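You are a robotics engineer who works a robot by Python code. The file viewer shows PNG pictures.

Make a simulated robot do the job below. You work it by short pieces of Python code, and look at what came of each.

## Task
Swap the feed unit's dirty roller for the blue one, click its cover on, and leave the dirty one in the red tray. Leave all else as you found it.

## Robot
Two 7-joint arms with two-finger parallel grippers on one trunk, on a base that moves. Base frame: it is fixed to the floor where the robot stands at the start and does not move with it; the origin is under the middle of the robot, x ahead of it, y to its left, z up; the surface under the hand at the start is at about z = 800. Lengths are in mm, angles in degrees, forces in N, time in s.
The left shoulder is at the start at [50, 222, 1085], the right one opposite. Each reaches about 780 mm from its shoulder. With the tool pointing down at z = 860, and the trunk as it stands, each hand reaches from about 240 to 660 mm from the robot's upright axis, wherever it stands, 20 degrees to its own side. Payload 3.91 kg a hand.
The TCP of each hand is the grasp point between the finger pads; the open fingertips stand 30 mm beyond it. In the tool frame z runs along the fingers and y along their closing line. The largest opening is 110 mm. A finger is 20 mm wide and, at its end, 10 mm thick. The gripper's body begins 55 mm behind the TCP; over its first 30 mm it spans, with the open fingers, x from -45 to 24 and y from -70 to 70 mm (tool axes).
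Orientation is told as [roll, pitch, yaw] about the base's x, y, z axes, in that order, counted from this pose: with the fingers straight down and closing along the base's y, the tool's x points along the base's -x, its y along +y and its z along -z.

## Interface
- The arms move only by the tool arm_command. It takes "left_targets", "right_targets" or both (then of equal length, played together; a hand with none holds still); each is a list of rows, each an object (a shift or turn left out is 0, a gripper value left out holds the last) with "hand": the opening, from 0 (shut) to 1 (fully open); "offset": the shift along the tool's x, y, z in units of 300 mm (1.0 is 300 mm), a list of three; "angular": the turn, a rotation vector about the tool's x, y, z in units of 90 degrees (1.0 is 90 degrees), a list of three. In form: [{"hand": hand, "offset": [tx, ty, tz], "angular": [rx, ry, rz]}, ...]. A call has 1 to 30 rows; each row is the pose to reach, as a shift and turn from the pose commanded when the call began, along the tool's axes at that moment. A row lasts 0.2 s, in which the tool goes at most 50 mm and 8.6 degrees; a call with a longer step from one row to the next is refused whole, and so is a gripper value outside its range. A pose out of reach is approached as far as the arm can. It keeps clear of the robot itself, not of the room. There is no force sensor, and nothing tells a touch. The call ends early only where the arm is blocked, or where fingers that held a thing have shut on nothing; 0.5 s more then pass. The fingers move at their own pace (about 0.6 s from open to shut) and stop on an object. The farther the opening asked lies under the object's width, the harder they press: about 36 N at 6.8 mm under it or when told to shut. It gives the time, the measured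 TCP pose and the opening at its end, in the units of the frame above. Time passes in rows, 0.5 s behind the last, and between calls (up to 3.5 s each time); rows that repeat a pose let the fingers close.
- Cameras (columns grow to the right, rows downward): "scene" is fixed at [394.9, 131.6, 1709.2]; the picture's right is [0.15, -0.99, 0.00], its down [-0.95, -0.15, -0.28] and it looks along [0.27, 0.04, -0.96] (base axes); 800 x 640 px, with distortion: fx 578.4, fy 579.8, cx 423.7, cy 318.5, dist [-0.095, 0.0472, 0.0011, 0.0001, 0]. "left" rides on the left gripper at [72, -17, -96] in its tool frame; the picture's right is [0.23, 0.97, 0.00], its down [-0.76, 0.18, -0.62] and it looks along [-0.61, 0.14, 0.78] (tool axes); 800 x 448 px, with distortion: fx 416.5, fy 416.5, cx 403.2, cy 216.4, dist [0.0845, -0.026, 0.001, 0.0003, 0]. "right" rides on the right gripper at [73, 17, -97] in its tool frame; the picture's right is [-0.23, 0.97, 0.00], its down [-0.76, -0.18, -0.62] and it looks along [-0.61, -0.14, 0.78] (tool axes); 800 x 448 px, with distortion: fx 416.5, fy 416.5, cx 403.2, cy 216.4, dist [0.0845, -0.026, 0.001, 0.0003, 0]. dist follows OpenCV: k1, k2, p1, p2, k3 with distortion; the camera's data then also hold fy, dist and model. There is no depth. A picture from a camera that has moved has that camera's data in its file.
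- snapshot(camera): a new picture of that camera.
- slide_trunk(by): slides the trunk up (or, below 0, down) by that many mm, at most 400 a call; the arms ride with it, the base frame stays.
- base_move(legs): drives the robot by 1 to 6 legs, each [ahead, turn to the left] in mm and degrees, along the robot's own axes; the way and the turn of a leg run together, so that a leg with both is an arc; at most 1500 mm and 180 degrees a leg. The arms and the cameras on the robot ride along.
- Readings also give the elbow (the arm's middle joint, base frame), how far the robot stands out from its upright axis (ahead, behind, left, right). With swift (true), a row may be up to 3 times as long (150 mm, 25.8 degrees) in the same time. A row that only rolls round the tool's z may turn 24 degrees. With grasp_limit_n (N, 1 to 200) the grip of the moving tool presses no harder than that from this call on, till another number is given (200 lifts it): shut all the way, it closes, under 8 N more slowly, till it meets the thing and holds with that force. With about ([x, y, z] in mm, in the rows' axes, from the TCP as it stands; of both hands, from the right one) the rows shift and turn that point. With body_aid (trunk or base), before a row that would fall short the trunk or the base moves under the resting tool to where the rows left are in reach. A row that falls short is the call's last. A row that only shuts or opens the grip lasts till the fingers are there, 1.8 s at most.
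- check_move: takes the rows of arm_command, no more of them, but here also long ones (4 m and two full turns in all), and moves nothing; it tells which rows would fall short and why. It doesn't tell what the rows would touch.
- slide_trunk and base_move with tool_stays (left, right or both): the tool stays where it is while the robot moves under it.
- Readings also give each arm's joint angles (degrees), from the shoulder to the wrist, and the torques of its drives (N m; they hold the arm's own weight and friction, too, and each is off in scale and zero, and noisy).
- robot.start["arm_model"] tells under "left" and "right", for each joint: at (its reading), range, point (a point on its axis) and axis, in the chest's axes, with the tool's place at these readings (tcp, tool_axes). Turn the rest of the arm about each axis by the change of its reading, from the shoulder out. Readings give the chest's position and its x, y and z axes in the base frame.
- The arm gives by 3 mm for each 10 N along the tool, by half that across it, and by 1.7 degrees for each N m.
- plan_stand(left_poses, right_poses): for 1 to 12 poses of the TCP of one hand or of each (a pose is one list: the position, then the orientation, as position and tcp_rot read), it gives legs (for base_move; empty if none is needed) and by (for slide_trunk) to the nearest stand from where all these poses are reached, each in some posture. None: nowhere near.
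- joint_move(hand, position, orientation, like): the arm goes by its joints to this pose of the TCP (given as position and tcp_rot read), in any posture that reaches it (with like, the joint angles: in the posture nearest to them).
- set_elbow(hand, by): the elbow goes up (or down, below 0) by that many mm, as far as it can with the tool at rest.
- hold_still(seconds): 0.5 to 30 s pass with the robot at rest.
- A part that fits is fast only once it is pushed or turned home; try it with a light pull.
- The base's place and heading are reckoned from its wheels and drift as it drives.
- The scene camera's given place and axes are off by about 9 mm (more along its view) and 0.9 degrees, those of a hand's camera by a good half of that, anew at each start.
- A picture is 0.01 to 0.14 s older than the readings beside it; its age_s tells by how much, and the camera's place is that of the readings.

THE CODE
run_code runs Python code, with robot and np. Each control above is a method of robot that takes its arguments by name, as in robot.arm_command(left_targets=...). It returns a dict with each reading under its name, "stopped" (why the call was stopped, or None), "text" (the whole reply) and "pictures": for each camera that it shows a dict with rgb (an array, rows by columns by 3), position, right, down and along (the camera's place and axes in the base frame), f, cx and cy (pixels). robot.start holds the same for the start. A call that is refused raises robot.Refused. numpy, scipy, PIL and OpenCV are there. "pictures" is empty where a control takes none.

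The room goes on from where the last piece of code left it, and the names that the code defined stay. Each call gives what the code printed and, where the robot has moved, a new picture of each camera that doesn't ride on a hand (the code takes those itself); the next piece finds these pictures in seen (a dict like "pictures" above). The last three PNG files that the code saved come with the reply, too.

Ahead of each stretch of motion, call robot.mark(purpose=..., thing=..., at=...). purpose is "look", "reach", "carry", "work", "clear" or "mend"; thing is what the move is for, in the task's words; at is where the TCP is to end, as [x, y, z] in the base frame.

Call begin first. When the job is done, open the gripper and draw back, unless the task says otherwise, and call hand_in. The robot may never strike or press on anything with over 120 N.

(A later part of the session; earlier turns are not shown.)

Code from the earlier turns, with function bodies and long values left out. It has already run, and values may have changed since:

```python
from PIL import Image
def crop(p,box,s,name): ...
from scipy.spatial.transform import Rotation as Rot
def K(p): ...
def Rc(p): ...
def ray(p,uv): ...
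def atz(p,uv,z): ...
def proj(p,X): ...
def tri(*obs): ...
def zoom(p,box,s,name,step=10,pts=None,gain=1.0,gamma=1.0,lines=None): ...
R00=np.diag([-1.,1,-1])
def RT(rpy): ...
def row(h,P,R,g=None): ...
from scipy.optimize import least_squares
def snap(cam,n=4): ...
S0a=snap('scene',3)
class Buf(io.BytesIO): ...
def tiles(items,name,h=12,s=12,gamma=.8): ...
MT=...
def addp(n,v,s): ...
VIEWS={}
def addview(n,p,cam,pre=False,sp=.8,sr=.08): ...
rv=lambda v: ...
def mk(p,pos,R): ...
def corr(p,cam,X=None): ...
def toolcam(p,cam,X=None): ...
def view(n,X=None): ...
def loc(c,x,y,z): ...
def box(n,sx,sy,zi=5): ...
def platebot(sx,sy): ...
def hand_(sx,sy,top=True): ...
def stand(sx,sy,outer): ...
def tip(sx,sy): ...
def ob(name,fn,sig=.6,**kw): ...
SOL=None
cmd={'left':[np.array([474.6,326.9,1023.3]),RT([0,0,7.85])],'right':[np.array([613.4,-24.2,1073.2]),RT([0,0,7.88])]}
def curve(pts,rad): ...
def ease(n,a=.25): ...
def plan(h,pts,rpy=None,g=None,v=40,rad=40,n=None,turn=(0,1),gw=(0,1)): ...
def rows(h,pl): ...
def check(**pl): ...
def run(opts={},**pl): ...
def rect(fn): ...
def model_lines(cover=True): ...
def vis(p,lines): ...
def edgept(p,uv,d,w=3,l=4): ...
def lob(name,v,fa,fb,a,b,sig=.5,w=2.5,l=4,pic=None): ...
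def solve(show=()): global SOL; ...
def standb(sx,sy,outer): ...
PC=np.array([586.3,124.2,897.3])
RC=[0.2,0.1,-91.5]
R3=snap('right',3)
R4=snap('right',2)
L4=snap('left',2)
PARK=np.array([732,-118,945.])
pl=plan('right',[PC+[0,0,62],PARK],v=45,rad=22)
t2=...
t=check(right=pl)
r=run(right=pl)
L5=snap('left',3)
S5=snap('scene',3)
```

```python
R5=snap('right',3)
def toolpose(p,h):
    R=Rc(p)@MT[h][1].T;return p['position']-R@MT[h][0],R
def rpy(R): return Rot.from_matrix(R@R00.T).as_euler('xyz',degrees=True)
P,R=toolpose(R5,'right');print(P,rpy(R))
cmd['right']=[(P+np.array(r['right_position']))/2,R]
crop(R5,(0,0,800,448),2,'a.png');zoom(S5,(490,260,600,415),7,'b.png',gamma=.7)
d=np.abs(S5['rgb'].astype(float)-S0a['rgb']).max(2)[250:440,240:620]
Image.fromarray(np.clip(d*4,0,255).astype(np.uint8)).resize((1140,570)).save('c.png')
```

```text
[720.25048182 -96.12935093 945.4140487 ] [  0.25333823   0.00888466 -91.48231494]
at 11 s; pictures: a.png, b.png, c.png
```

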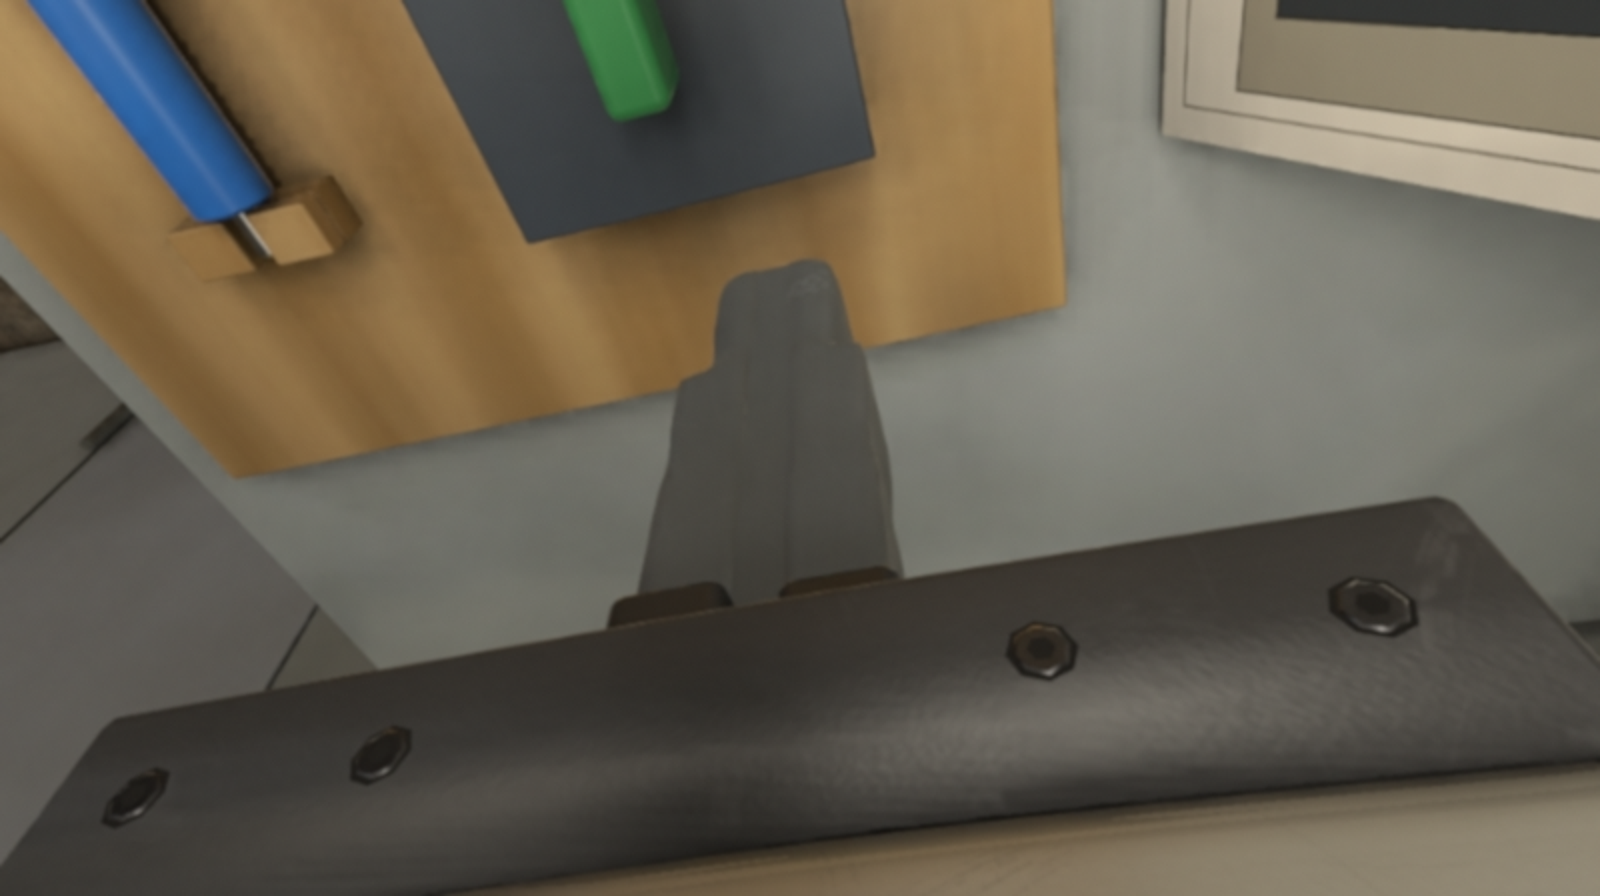

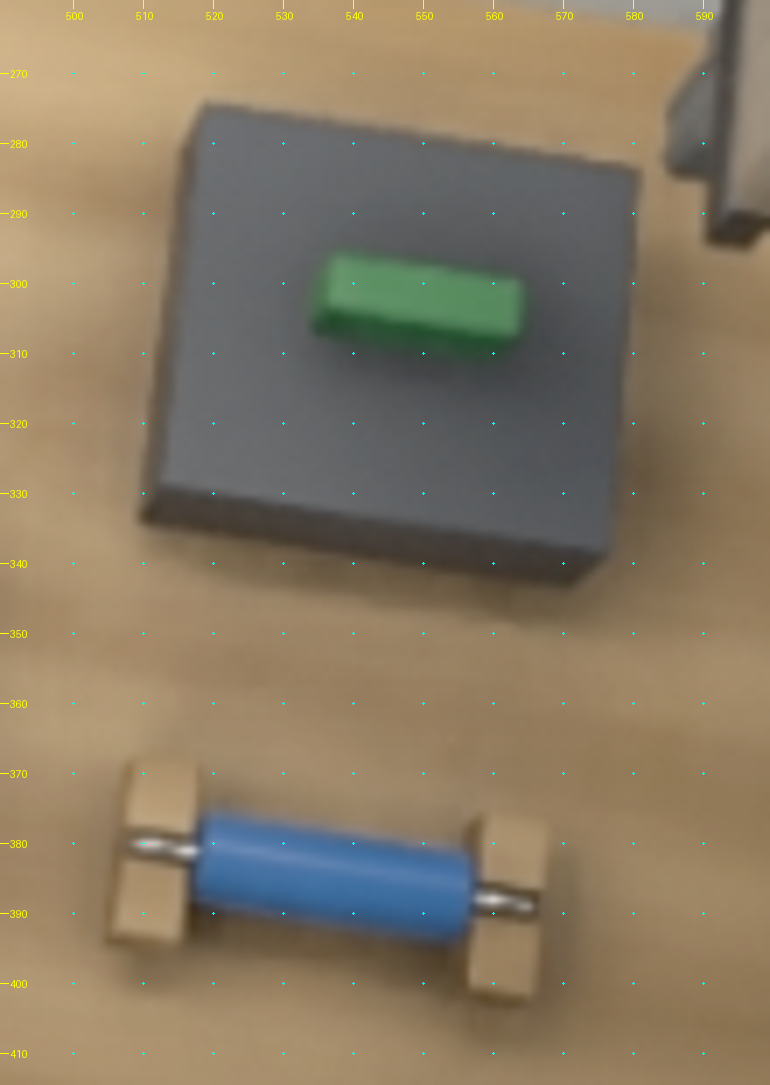

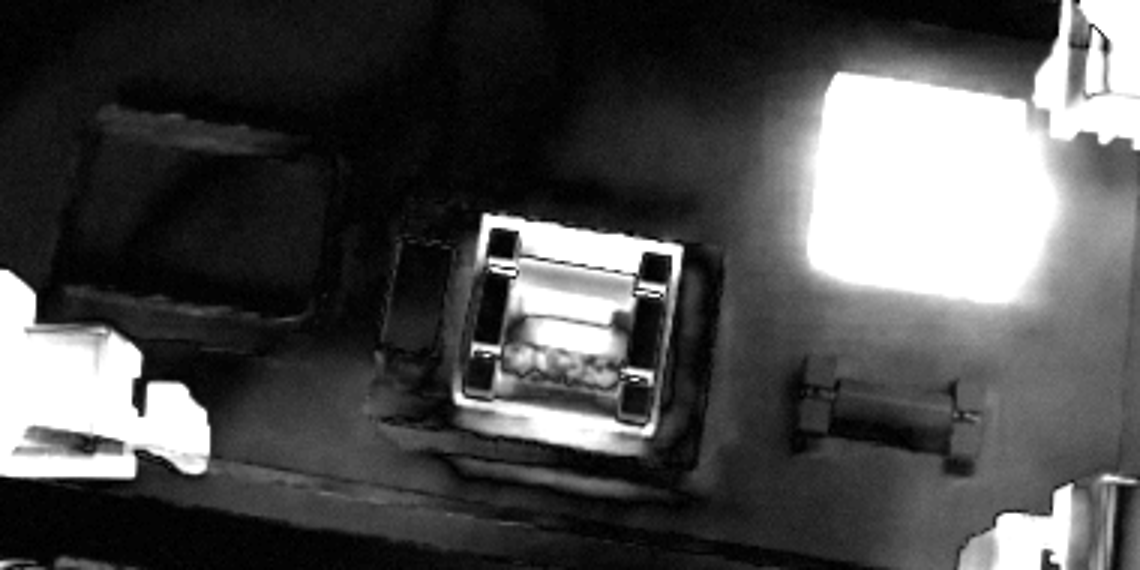

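```python
addview('L5',L5,'left');addview('R5',R5,'right');addview('R3',R3,'right')
addp('wall',[586,124,-1.3,41,31,45,860],[20,20,5,9,9,9,20]);addp('slot',[-21,21,3.5],[9,9,3])
addp('cov2',[700,-40,-2],[99,99,20])
def wall(sx,sy,o,top=True): return lambda X:loc(X['wall'],sx*X['wall'][3],sy*X['wall'][4+o],X['wall'][6] if top else X['plate'][5])
def slot(i,sx,sy,o): return lambda X:loc(X['wall'],X['slot'][i]+sx*X['slot'][2],sy*X['wall'][4+o],X['wall'][6])
def cov2(sx,sy,top=True): return lambda X:loc(X['cov2'],sx*X['cover'][3],sy*X['cover'][4],X['board'][5]+(X['cover'][5]-X['cover'][6] if top else 0))
ob('wNLi',wall(-1,1,0),L5=(104.5,52.5),S=(403.5,381.3));ob('wNLo',wall(-1,1,1),L5=(130.7,60.5),S=(393.7,380))
ob('wFLo',wall(1,1,1),L5=(130.3,165.3),S=(403,325));ob('wFLi',wall(1,1,0),L5=(107.7,159.2),S=(412.4,326.5))
ob('wFRi',wall(1,-1,0),S=(454,333.3));ob('wFRo',wall(1,-1,1),S=(463.4,334.6));ob('wNRi',wall(-1,-1,0),S=(445.4,388));ob('wNRo',wall(-1,-1,1),S=(455,389.7))
ob('wbo',wall(-1,1,1,False),L5=(151.7,46.5));ob('wbi',wall(-1,1,0,False),L5=(127.7,37.7))
for i,sx,o,uv in [(0,-1,0,(105.3,76)),(0,-1,1,(130.7,84)),(0,1,0,(106,86)),(0,1,1,(130.7,93.5)),(1,-1,0,(107,134)),(1,-1,1,(130.5,140.5)),(1,1,0,(107.3,141.7)),(1,1,1,(130.4,148))]: ob('slot',slot(i,sx,1,o),L5=uv)
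ob('plNL',box('plate',-1,1),1,L5=(231,53))
lob('bdN','L5',box('board',-1,1),box('board',-1,-1),(330,34),(480,98),w=3);lob('bdL','L5',box('board',-1,1),box('board',1,1),(490,123),(400,275),w=3)
ob('c2NR',cov2(-1,-1),S=(576.5,338.5),R5=(264,121));ob('c2FR',cov2(1,-1),S=(581,283.7),R5=(437.3,77.7));ob('c2FL',cov2(1,1),S=(518.5,274));ob('c2NL',cov2(-1,1),S=(512.5,328.5))
ob('bdFR',box('board',1,-1),1,R5=(533,152.5));ob('bdNR',box('board',-1,-1),1,R5=(117.5,239));ob('card',lambda X:X['cardc'],1,R5=(581.5,66.5))
ob('sFRo',stand(1,-1,1),1,R5=(166.5,125.7));ob('sFRi',stand(1,-1,0),1,R5=(150,101))
ob('cvNL',box('cover',-1,1),R3=(207,46.5));ob('cvFR',box('cover',1,-1),R3=(530,233));ob('cbNL',box('cover',-1,1,6),1,R3=(238,17.3));ob('plFR',box('plate',1,-1),1,R3=(540.5,219))
lob('cvN','R3',box('cover',-1,1),box('cover',-1,-1),(216,64),(299,220));lob('cvF','R3',box('cover',1,1),box('cover',1,-1),(515,10),(528.5,210))
solve()
for n in ('R2','R3','R5'):
    P,R=toolpose(VIEWS[n][0],'right');print(n,P+SOL['v_'+n][:3],rpy(rv(SOL['v_'+n][3:])@R))
for n in ('L1','L5'):
    P,R=toolpose(VIEWS[n][0],'left');print(n,P+SOL['v_'+n][:3],rpy(rv(SOL['v_'+n][3:])@R))
def unit_lines():
    l=[]
    for sy in(1,-1):
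        c=[wall(a,sy,o)(SOL) for a,o in((1,0),(1,1),(-1,1),(-1,0))];l+=[(c[i],c[(i+1)%4]) for i in range(4)]
        for i in(0,1):
            for sx in(1,-1): l.append((slot(i,sx,sy,0)(SOL),slot(i,sx,sy,1)(SOL)))
    return l
zoom(L5,(90,30,170,170),8,'a.png',gamma=.6)
zoom(R5,(0,0,200,150),6,'b.png',gamma=.6)
```

```text
rms 0.44 0.62
  big wNLi L5 [-0.1 -1.5]
  big cvNL R3 [-1.3  0. ]
m_scene [10.22 -2.85 11.9  -0.17  1.08  0.43] +- [3.2 3.8 2.  0.2 0.2 0.1]
m_left [ -0.99   0.1  -11.54  -0.13  -0.    -0.  ] +- [0.5 0.7 1.  0.2 0.2 0.1]
m_right [ 2.94  0.1  -2.48 -0.1  -0.02  0.73] +- [0.3 0.5 1.  0.1 0.1 0.1]
odo [ 0.67  0.56 -0.37] +- [1.  1.2 0.1]
tip [ 9.61 55.33 30.17] +- [0.1 0.3 0.7]
board [646.06 121.83  -1.37 148.75 293.2  810.99] +- [0.6 0.6 0.1 0.4 0.7 1.3]
plate [586.42 133.86  -1.38  57.55  83.88 830.64] +- [0.5 0.5 0.2 0.2 0.3 1.3]
cover [586.46 123.62  -1.37  45.45  50.03 864.43 831.5 ] +- [0.5 0.5 0.1 0.2 0.1 1.2 1.2]
handle [  6.48  21.26 885.44] +- [0.2 0.2 1.2]
stand [572.28 -45.4   -1.36  19.54  31.5   46.05 830.05] +- [0.6 0.7 0.3 0.2 0.3 0.3 1.3]
cardc [ 819.37 -131.1   803.11] +- [1.5 1.3 2.8]
v_L0 [-0.48  0.46  1.1   0.02 -0.01 -0.01] +- [0.7 0.7 0.7 0.1 0.1 0.1]
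v_R0 [ 0.46 -0.31 -0.08 -0.02 -0.01 -0.02] +- [0.7 0.7 0.6 0.1 0.1 0.1]
v_L1 [-0.54 -0.33 -0.07 -0.02  0.03  0.02] +- [0.6 0.6 0.6 0.1 0.1 0.1]
v_R1 [-0.19  0.43  0.24  0.03  0.01  0.01] +- [0.6 0.6 0.6 0.1 0.1 0.1]
v_R2 [ 1.26 -0.58 -0.44  0.   -0.07  0.01] +- [0.6 0.5 0.5 0.1 0.1 0.1]
v_L5 [-0.36 -0.08 -0.48  0.01  0.01 -0.  ] +- [0.6 0.6 0.7 0.1 0.1 0.1]
v_R5 [-0.82  0.85  0.49  0.01  0.06 -0.04] +- [0.7 0.7 0.6 0.1 0.1 0.1]
v_R3 [ 0.84 -0.26 -0.64 -0.02 -0.04  0.02] +- [0.6 0.5 0.5 0.1 0.1 0.1]
wall [586.03 123.84  -1.5   41.33  31.34  45.49 858.82] +- [0.6 0.6 0.2 0.2 0.3 0.3 1.3]
slot [-21.52  22.28   3.37] +- [0.3 0.4 0.2]
cov2 [694.97 -48.16  -0.94] +- [0.7 0.7 0.2]
R2 [587.37539058 122.96294613 940.6305855 ] [ -0.14589413  -0.07795625 -91.19398826]
R3 [586.15962831 125.22832593 897.86840534] [  0.37367285  -0.02567999 -91.5903015 ]
R5 [719.42559274 -95.27529054 945.89932604] [  0.19528172   0.01874063 -91.52551839]
L1 [ 474.58244937  325.68063327 1023.66125216] [-0.04732385 -0.0019698   7.88447993]
L5 [ 474.99301131  326.15094428 1023.374839  ] [-0.01788867 -0.04146969  7.88498061]
at 11 s; pictures: a.png, b.png
```

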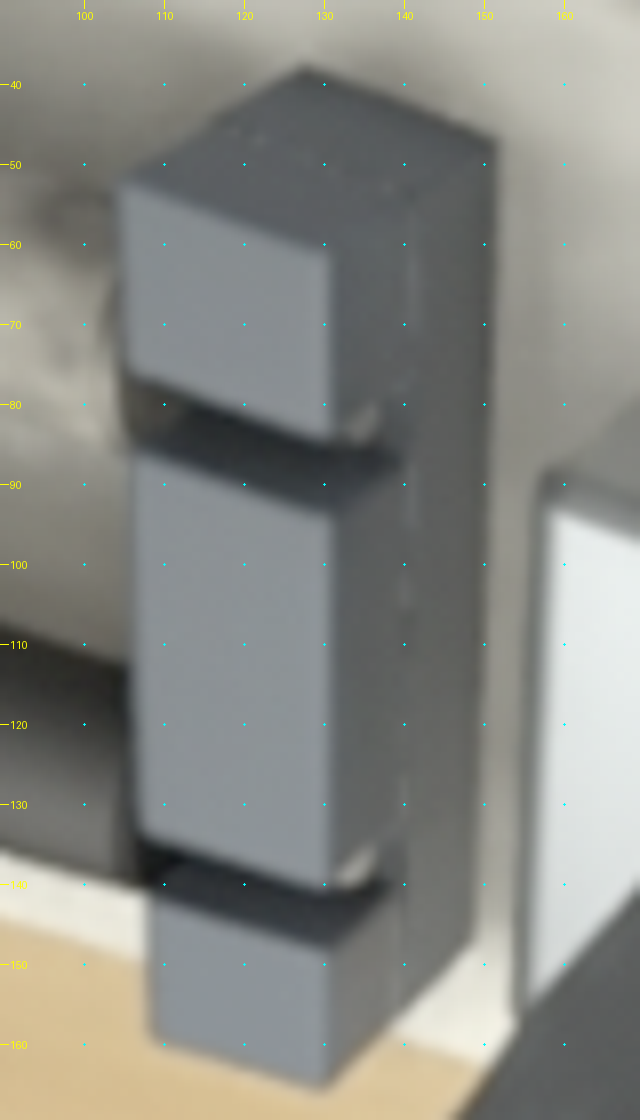

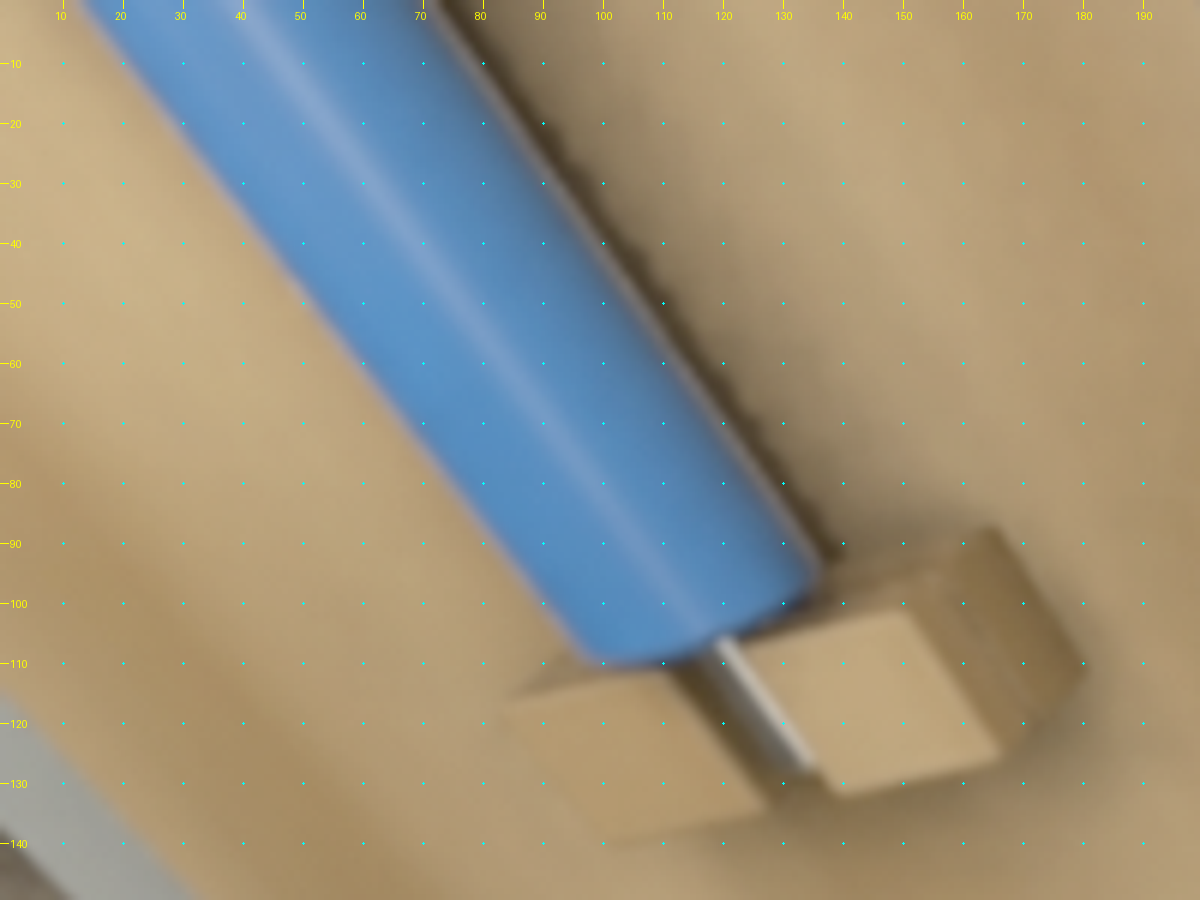

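```python
cmd['left']=[np.array([474.6,326.6,1023.4]),RT([0,0,7.86])]
RL=[0,0,88.6]
pl=plan('left',[[564.4,124.4,950],[564.4,124.4,908]],RL,g=32,rad=60,turn=(0,.92))
t=check(left=pl);print(t,len(pl))
if t.startswith('every'):
    robot.mark(purpose='reach',thing="dirty roller",at=[564.4,124.4,872])
    r=run(left=pl)
    L6=snap('left',3);crop(L6,(0,0,800,448),2,'a.png')
    q=corr(L6,'left');zoom(q,(260,0,620,270),4,'b.png',step=10,lines=vis(q,unit_lines()+model_lines(False)),gamma=.7)
```

```text
every row is in reach 14
left rows 14 cmd [564.4 124.4 908. ] read [565.2, 124.8, 907.5] [0.3, 0.2, 88.8] open 33.1 
  q [91.4, 23.4, -89.2, 94.6, -88.4, 91.1, -27.8] tau [14.45, 0.12, 8.28, -0.15, -0.03, -0.06, -0.01] elbow [419.0, 374.8, 1089.7]
stopped None chest [134.3, 9.4, 1084.2] t 13.6
at 14 s; pictures: scene, a.png, b.png
```

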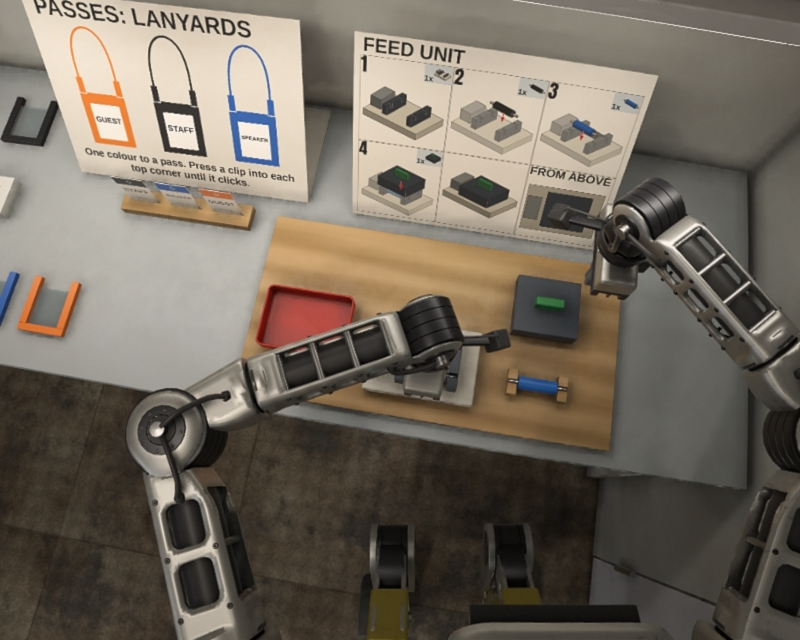

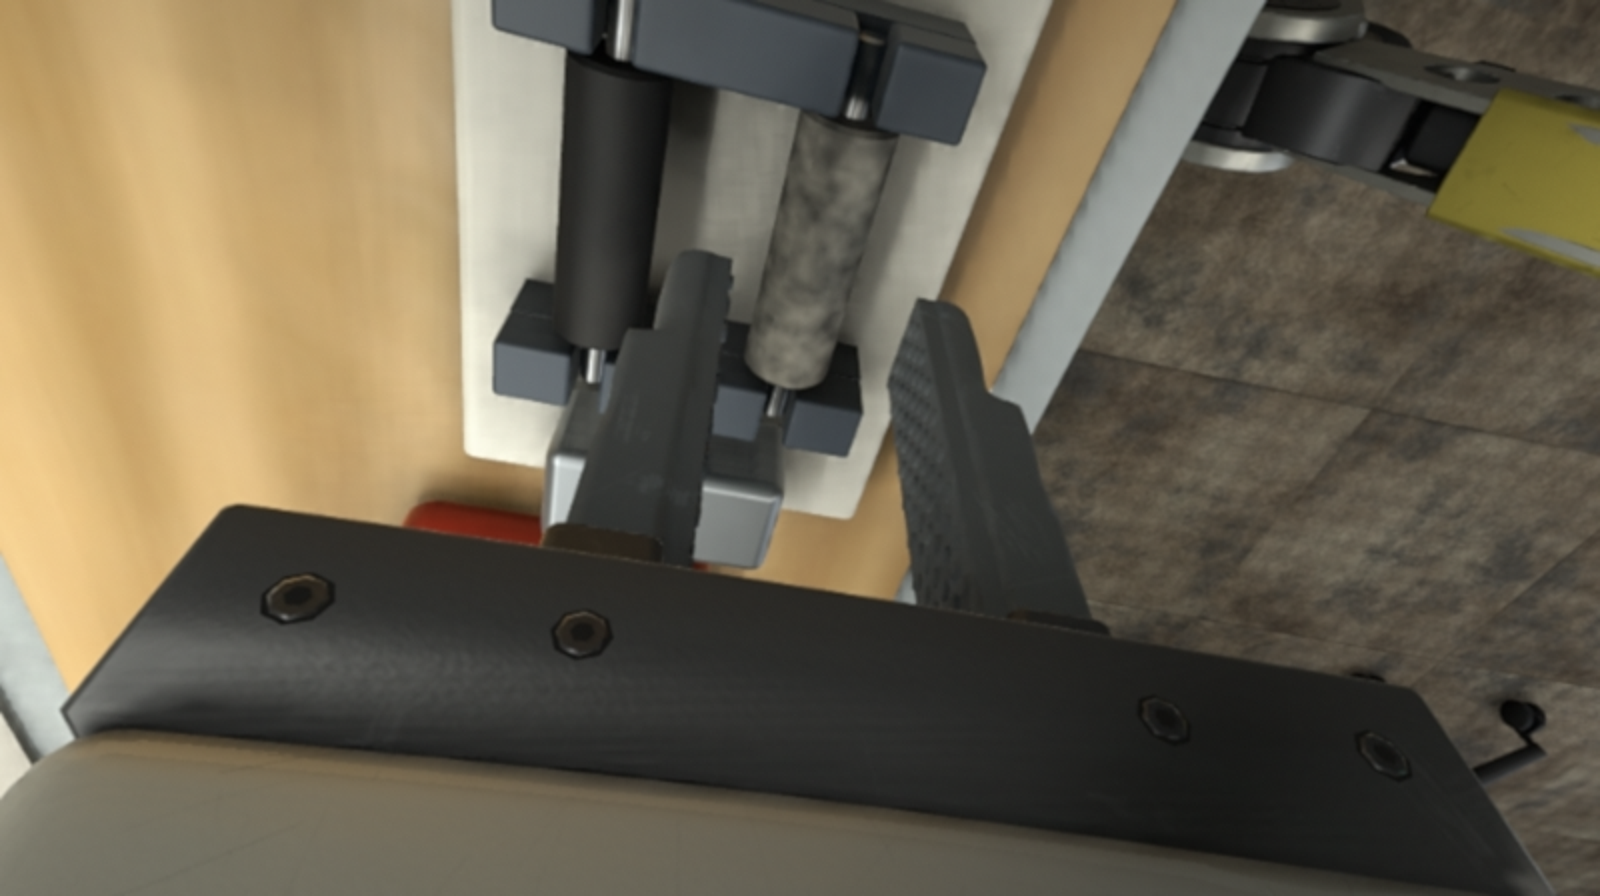

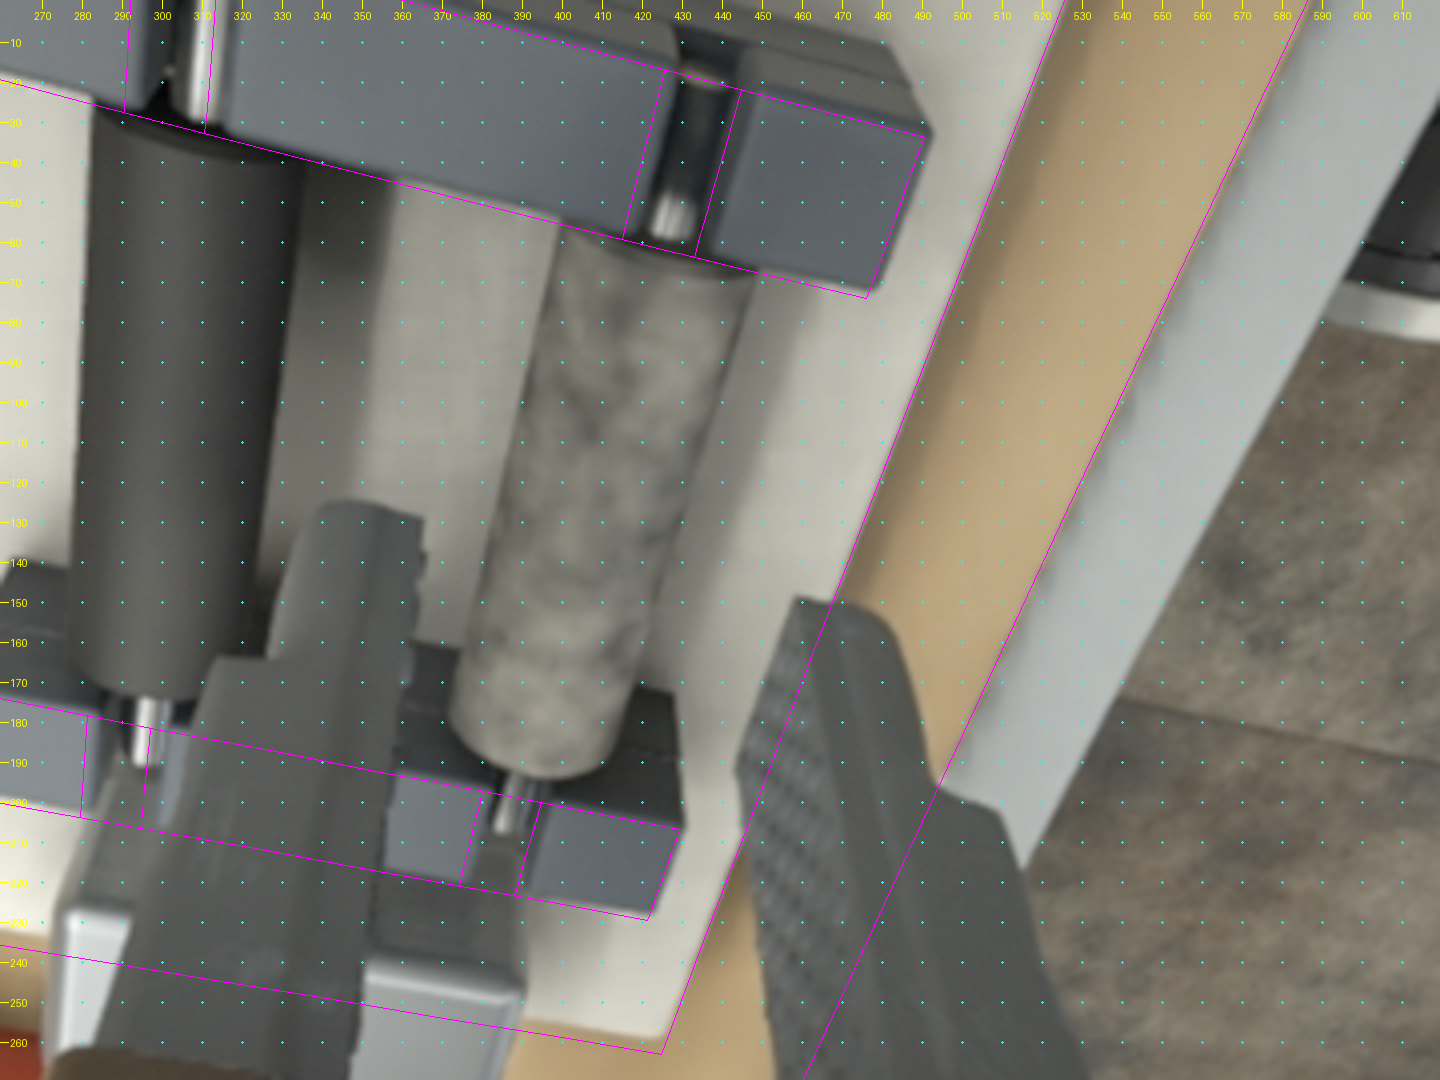

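```python
zoom(L6,(235,0,505,85),5,'a.png',gamma=.55)
zoom(L6,(225,115,475,270),5,'b.png',gamma=.55)
zoom(L6,(390,0,500,85),12,'c.png',gamma=.55,step=5)
```

```text
at 14 s; pictures: a.png, b.png, c.png
```

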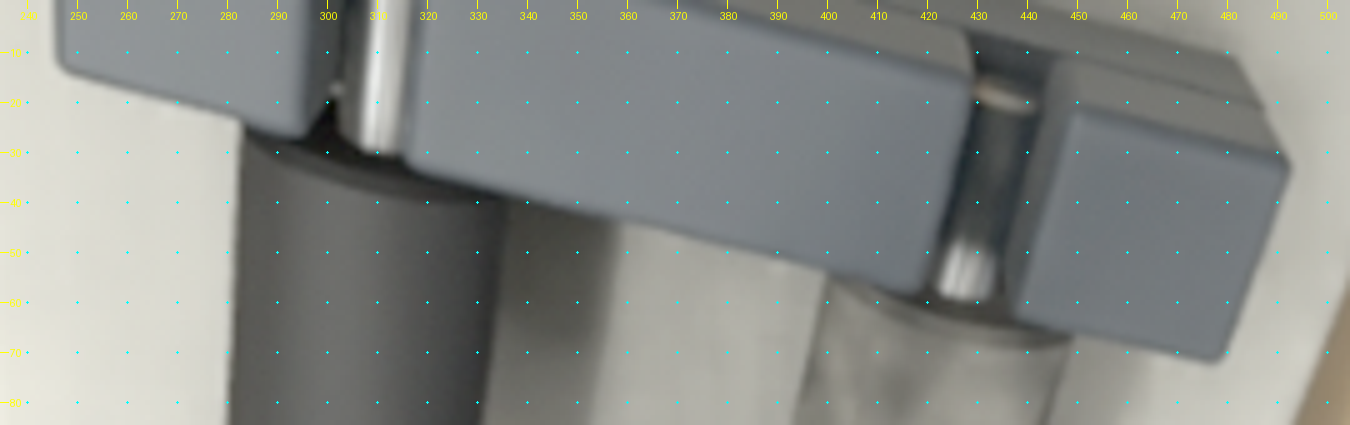

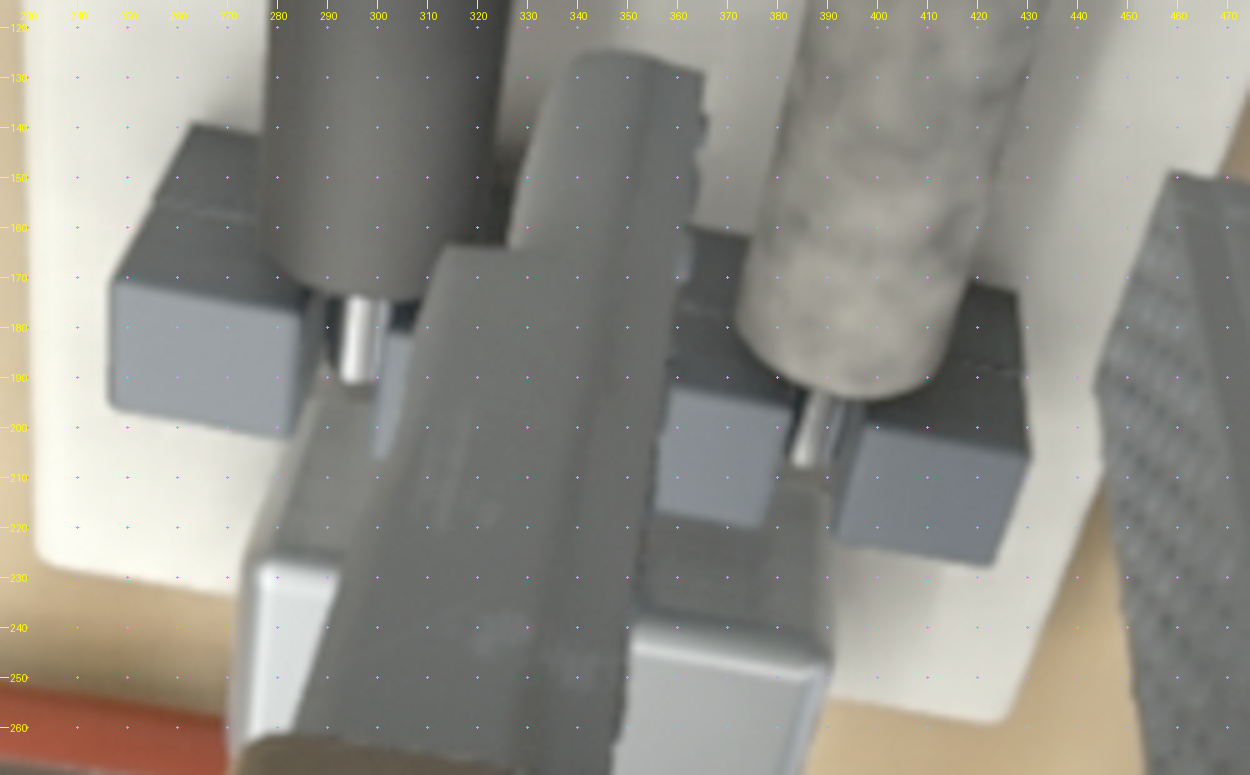

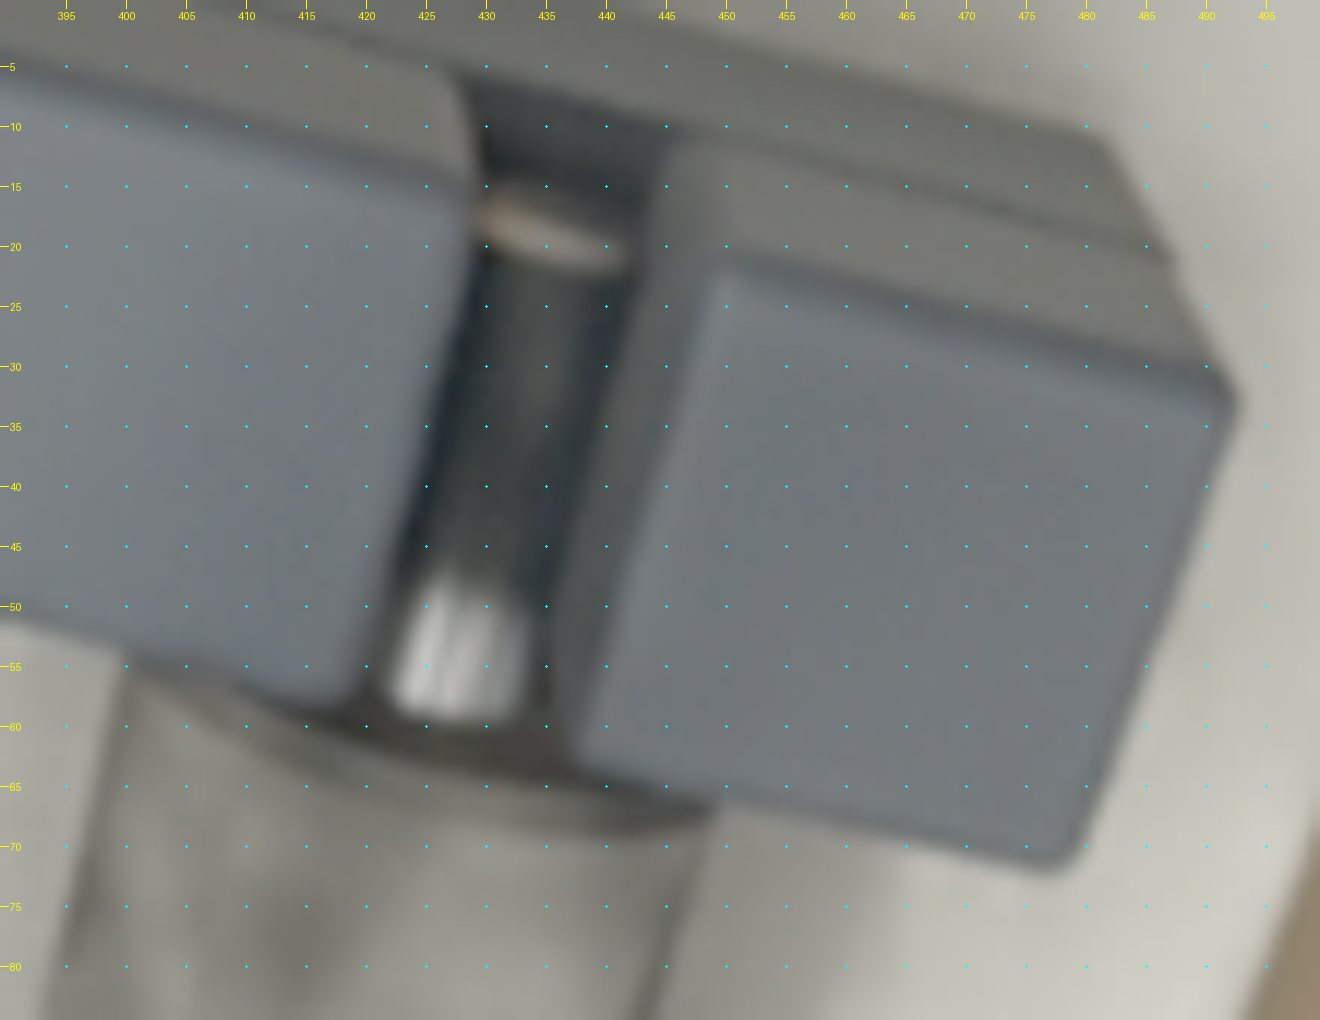

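```python
addview('L6',L6,'left')
for nm,fn,uv in [('wNRo',wall(-1,-1,1),(493.5,31.3)),('wNRi',wall(-1,-1,0),(478.7,73)),('wFRi',wall(1,-1,0),(245.5,13.5)),
  ('wFLi',wall(1,1,0),(246.3,170.5)),('wFLo',wall(1,1,1),(246,196.3)),('wNLi',wall(-1,1,0),(430.7,205.3)),('wNLo',wall(-1,1,1),(422.8,228.2)),
  ('wbFLi',wall(1,1,0,False),(262.5,138.7)),('wbNLi',wall(-1,1,0,False),(428,172.7)),('wbNRo',wall(-1,-1,1,False),(481.5,10.5)),
  ('s',slot(0,-1,-1,1),(448.5,20.7)),('s',slot(0,-1,-1,0),(437,63.7)),('s',slot(0,1,-1,1),(429.5,15.7)),('s',slot(0,1,-1,0),(418.7,59.5)),
  ('s',slot(0,-1,1,0),(397.3,199)),('s',slot(0,-1,1,1),(391,222.7)),('s',slot(0,1,1,0),(383,196)),('s',slot(0,1,1,1),(376.7,220.3)),
  ('s',slot(1,1,1,0),(284.7,177.5)),('s',slot(1,1,1,1),(282.7,202.7)),('s',slot(1,1,-1,0),(295,27.5)),('s',slot(1,-1,-1,0),(315,32.5)),
  ('plFL',box('plate',1,1),(231.3,227.5)),('plNL',box('plate',-1,1),(425.7,259.8))]: ob(nm,fn,.7,L6=uv)
lob('bdN','L6',box('board',-1,1),box('board',-1,-1),(581,12),(501,183),w=3);lob('bdF','L6',box('board',1,1),box('board',1,-1),(8,290),(30,335),w=4)
addp('op33',[16.55],[.5])
def tipo(sx,sy,n): return lambda X:np.array([sx*X['tip'][0],sy*X[n][0],X['tip'][2]])
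ob('t',tipo(1,-1,'op33'),TL=(365.5,129));ob('t',tipo(1,1,'op33'),TL=(458.3,148.3));ob('t',tipo(-1,1,'op33'),TL=(443,191.5))
solve(show=['m_left','m_right','tip','op33','board','plate','cover','wall','slot','stand','cov2','v_L6'])
def actual(n,h):
    P,R=toolpose(VIEWS[n][0],h);return P+SOL['v_'+n][:3],rv(SOL['v_'+n][3:])@R
P,R=actual('L6','left');print(P,rpy(R))
def fitcyl(obs,x0,fix=None):
    rs=[]
    for p,a,b in obs:
        d=np.array(b,float)-a
        rs+=[ray(p,edgept(p,uv,d,2.5,4)) for uv in (a,b)]
    def res(x):
        c=np.array([x[0],x0[4],x[1]]);ax=np.array([-np.sin(np.radians(x[2])),np.cos(np.radians(x[2])),0]);o_=[]
        for o,d in rs:
            n=np.cross(d,ax);o_.append(abs((c-o)@n)/np.linalg.norm(n)-x[3])
        return o_
    s=least_squares(res,x0[:4]);return s.x.round(2),s.fun.round(2)
print('blue',fitcyl([(view('R5'),(19,8),(91,100)),(view('R5'),(77.5,8),(130,86)),(view('R2'),(417.5,274),(422,287)),(view('R2'),(443.7,270),(448,283)),(view('R0'),(462,133),(514,122))],[572,826,-1.4,9,-45.4]))
print('black',fitcyl([(view('L6'),(282,35),(277.5,130)),(view('L6'),(332,70),(325,135)),(view('L5'),(32,88.5),(98,110)),(view('L5'),(30,117.5),(100,139))],[608,851,-1.4,9,123.3]))
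print('dirty',fitcyl([(view('L6'),(397.5,64),(377,155)),(view('L6'),(445.5,77),(422,155)),(view('L5'),(5,53),(17,56.5))],[564,851,-1.4,9,124.3]))
```

```text
rms 0.44 0.6
  big cvNL R3 [-1.3  0. ]
  big t TL [ 0.1 -1.3]
m_left [ -0.83  -0.73 -11.83  -0.39  -0.04  -0.02] +- [0.3 0.6 0.9 0.1 0.1 0.1]
m_right [ 3.    0.09 -2.56 -0.11 -0.04  0.75] +- [0.3 0.5 0.9 0.1 0.1 0.1]
tip [ 9.67 55.37 30.15] +- [0.1 0.3 0.7]
board [646.01 121.95  -1.39 148.64 293.31 810.99] +- [0.5 0.5 0.1 0.4 0.6 1.1]
plate [586.4  133.78  -1.41  57.39  83.8  830.67] +- [0.5 0.5 0.1 0.2 0.3 1.1]
cover [586.43 123.62  -1.4   45.43  50.02 864.5  831.55] +- [0.4 0.4 0.1 0.1 0.1 1.1 1.1]
stand [572.23 -45.37  -1.36  19.54  31.51  46.04 830.14] +- [0.5 0.6 0.3 0.2 0.3 0.3 1.1]
wall [586.   123.94  -1.55  41.41  31.52  45.87 859.2 ] +- [0.5 0.4 0.1 0.2 0.1 0.2 1.1]
slot [-21.95  21.9    3.4 ] +- [0.1 0.2 0.1]
cov2 [694.9  -48.18  -0.96] +- [0.6 0.6 0.2]
v_L6 [ 0.71  0.09  1.27  0.09 -0.02 -0.02] +- [0.5 0.6 0.6 0.1 0.1 0.1]
op33 [17.22] +- [0.2]
[564.37930669 124.44189476 907.86604862] [ 0.25091214  0.13774459 88.84955737]
blue (array([572.33, 825.43,  -1.33,  10.03]), array([-0.14,  0.04,  0.11,  0.03, -0.02,  0.09, -0.31, -0.01,  0.04,  0.17]))
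black (array([607.46, 848.94,  -1.6 ,   9.77]), array([ 0.04,  0.07,  0.05,  0.04, -0.01, -0.08, -0.02, -0.09]))
dirty (array([563.96, 849.27,  -1.84,   9.86]), array([ 0.06, -0.06,  0.08, -0.08,  0.1 , -0.1 ]))
at 14 s; pictures: none, as the robot has not moved
```

```python
RL=[-0.25,-0.14,88.3];PD=np.array([564.1,124.5,869.3])
pl=plan('left',[PD],RL,v=15)+[(PD,RT(RL),0.)]
r=run(left=pl)
L7=snap('left',3);crop(L7,(0,0,800,448),2,'a.png')
v=view('S');print('tray',[atz(v,uv,836).round() for uv in [(270,284),(356,297),(345,360),(256,346)]])
v=view('L1');print('tray',[atz(v,uv,836).round() for uv in [(392,264),(247,220),(272,127),(438,186)]])
```

```text
left rows 5 cmd [564.1 124.5 869.3] read [564.2, 124.5, 872.1] [-0.4, -0.3, 88.4] open 18.2 
  q [88.0, 23.2, -91.7, 95.0, -92.5, 87.7, -27.7] tau [13.94, -0.33, 7.64, 0.69, 0.38, 0.14, 0.01] elbow [417.6, 374.2, 1073.7]
stopped None chest [134.5, 9.4, 1084.2] t 15.2
tray [array([672., 389., 836.]), array([670., 250., 836.]), array([568., 250., 836.]), array([570., 389., 836.])]
tray [array([678., 391., 836.]), array([672., 250., 836.]), array([572., 254., 836.]), array([576., 395., 836.])]
at 15 s; pictures: scene, a.png
```

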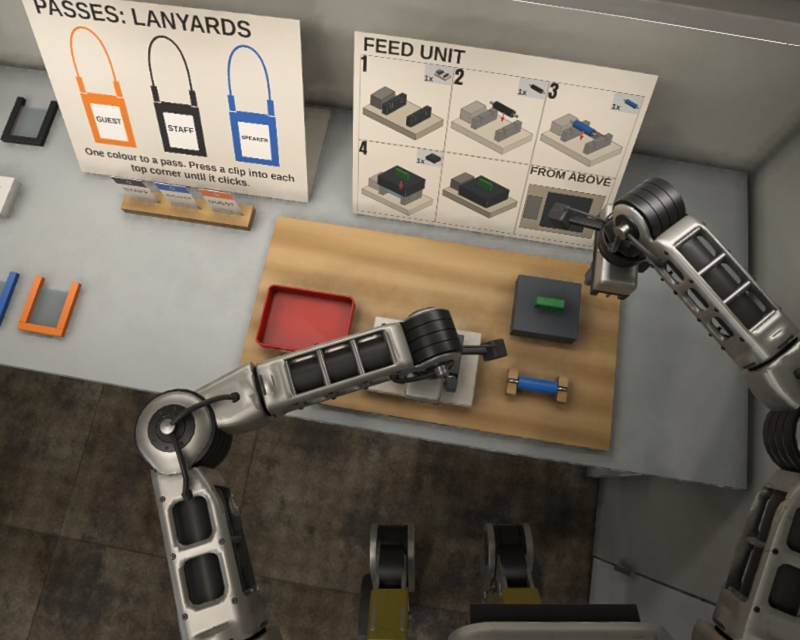

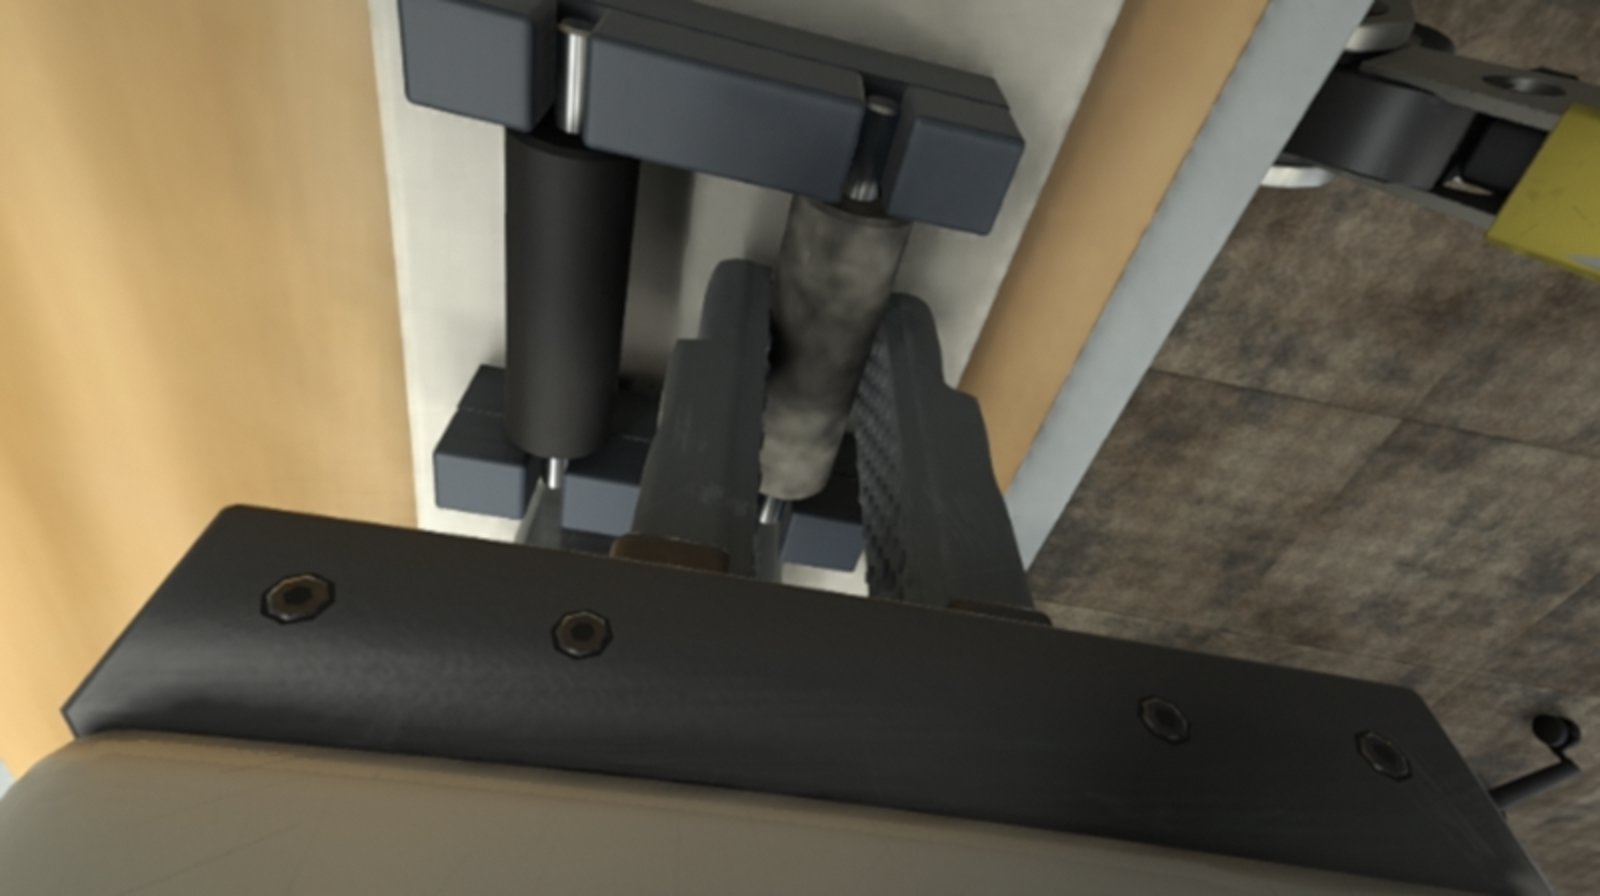

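```python
def pnp(p,h,obs,prior=(1.5,.08)):
    q=corr(p,h);P=np.array([o[0](SOL) if callable(o[0]) else o[0] for o in obs]);U=np.array([o[1] for o in obs],float)
    mkv=lambda x:mk(q,q['position']+x[:3],rv(x[3:])@Rc(q))
    s=least_squares(lambda x:np.r_[(proj(mkv(x),P)-U).ravel()/.7,x[:3]/prior[0],x[3:]/prior[1]],np.zeros(6))
    Pt,R=toolpose(mk(p,p['position']+s.x[:3],rv(s.x[3:])@Rc(p)),h);print('tool',Pt.round(2),rpy(R).round(2),'rms',(np.sqrt((s.fun[:-6]**2).mean())*.7).round(2))
    return mkv(s.x),Pt,R
V7,P7,R7=pnp(L7,'left',[(wall(-1,-1,1),(512.5,71)),(wall(-1,-1,0),(494,117.5)),(wall(1,-1,0),(203,50)),(wall(1,1,0),(216.5,227)),(wall(1,1,1),(218,253.5)),(wall(-1,1,1),(426.5,285.5)),(wall(1,1,0,False),(240.5,182))])
pl=[(PD+[0,0,d],RT(RL),None) for d in (4,9,16)]
sv=cmd['left'];cmd['left']=[pl[-1][0],pl[-1][1]]
PT=np.array([620,320,848.5])
pl+=plan('left',[[564.1,124.5,922],[620,320,915],PT],v=34,rad=28);cmd['left']=sv
print([p[0].round().tolist() for p in pl]);t=check(left=pl);print(t)
if t.startswith('every'):
    robot.mark(purpose='carry',thing="dirty roller",at=PT.tolist())
    r=run(left=pl)
    L8=snap('left',2);crop(L8,(0,0,800,448),2,'a.png')
```

```text
tool [563.81 124.5  870.71] [-0.26 -0.3  88.34] rms 0.59
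[[564.0, 124.0, 873.0], [564.0, 124.0, 878.0], [564.0, 124.0, 885.0], [564.0, 124.0, 891.0], [565.0, 126.0, 906.0], [570.0, 146.0, 921.0], [579.0, 176.0, 920.0], [588.0, 206.0, 919.0], [596.0, 237.0, 918.0], [605.0, 267.0, 917.0], [614.0, 298.0, 916.0], [620.0, 319.0, 896.0], [620.0, 320.0, 870.0], [620.0, 320.0, 854.0], [620.0, 320.0, 848.0]]
every row is in reach
left rows 15 cmd [620.  320.  848.5] read [621.1, 320.1, 849.0] [-0.2, -0.3, 88.3] open 18.2 
  q [85.7, 41.0, -91.8, 79.2, -92.7, 84.7, -61.1] tau [15.2, -0.09, 8.32, -0.18, 0.09, 0.02, -0.07] elbow [363.7, 446.1, 1065.4]
stopped None chest [134.3, 9.4, 1084.4] t 18.7
at 19 s; pictures: scene, a.png
```

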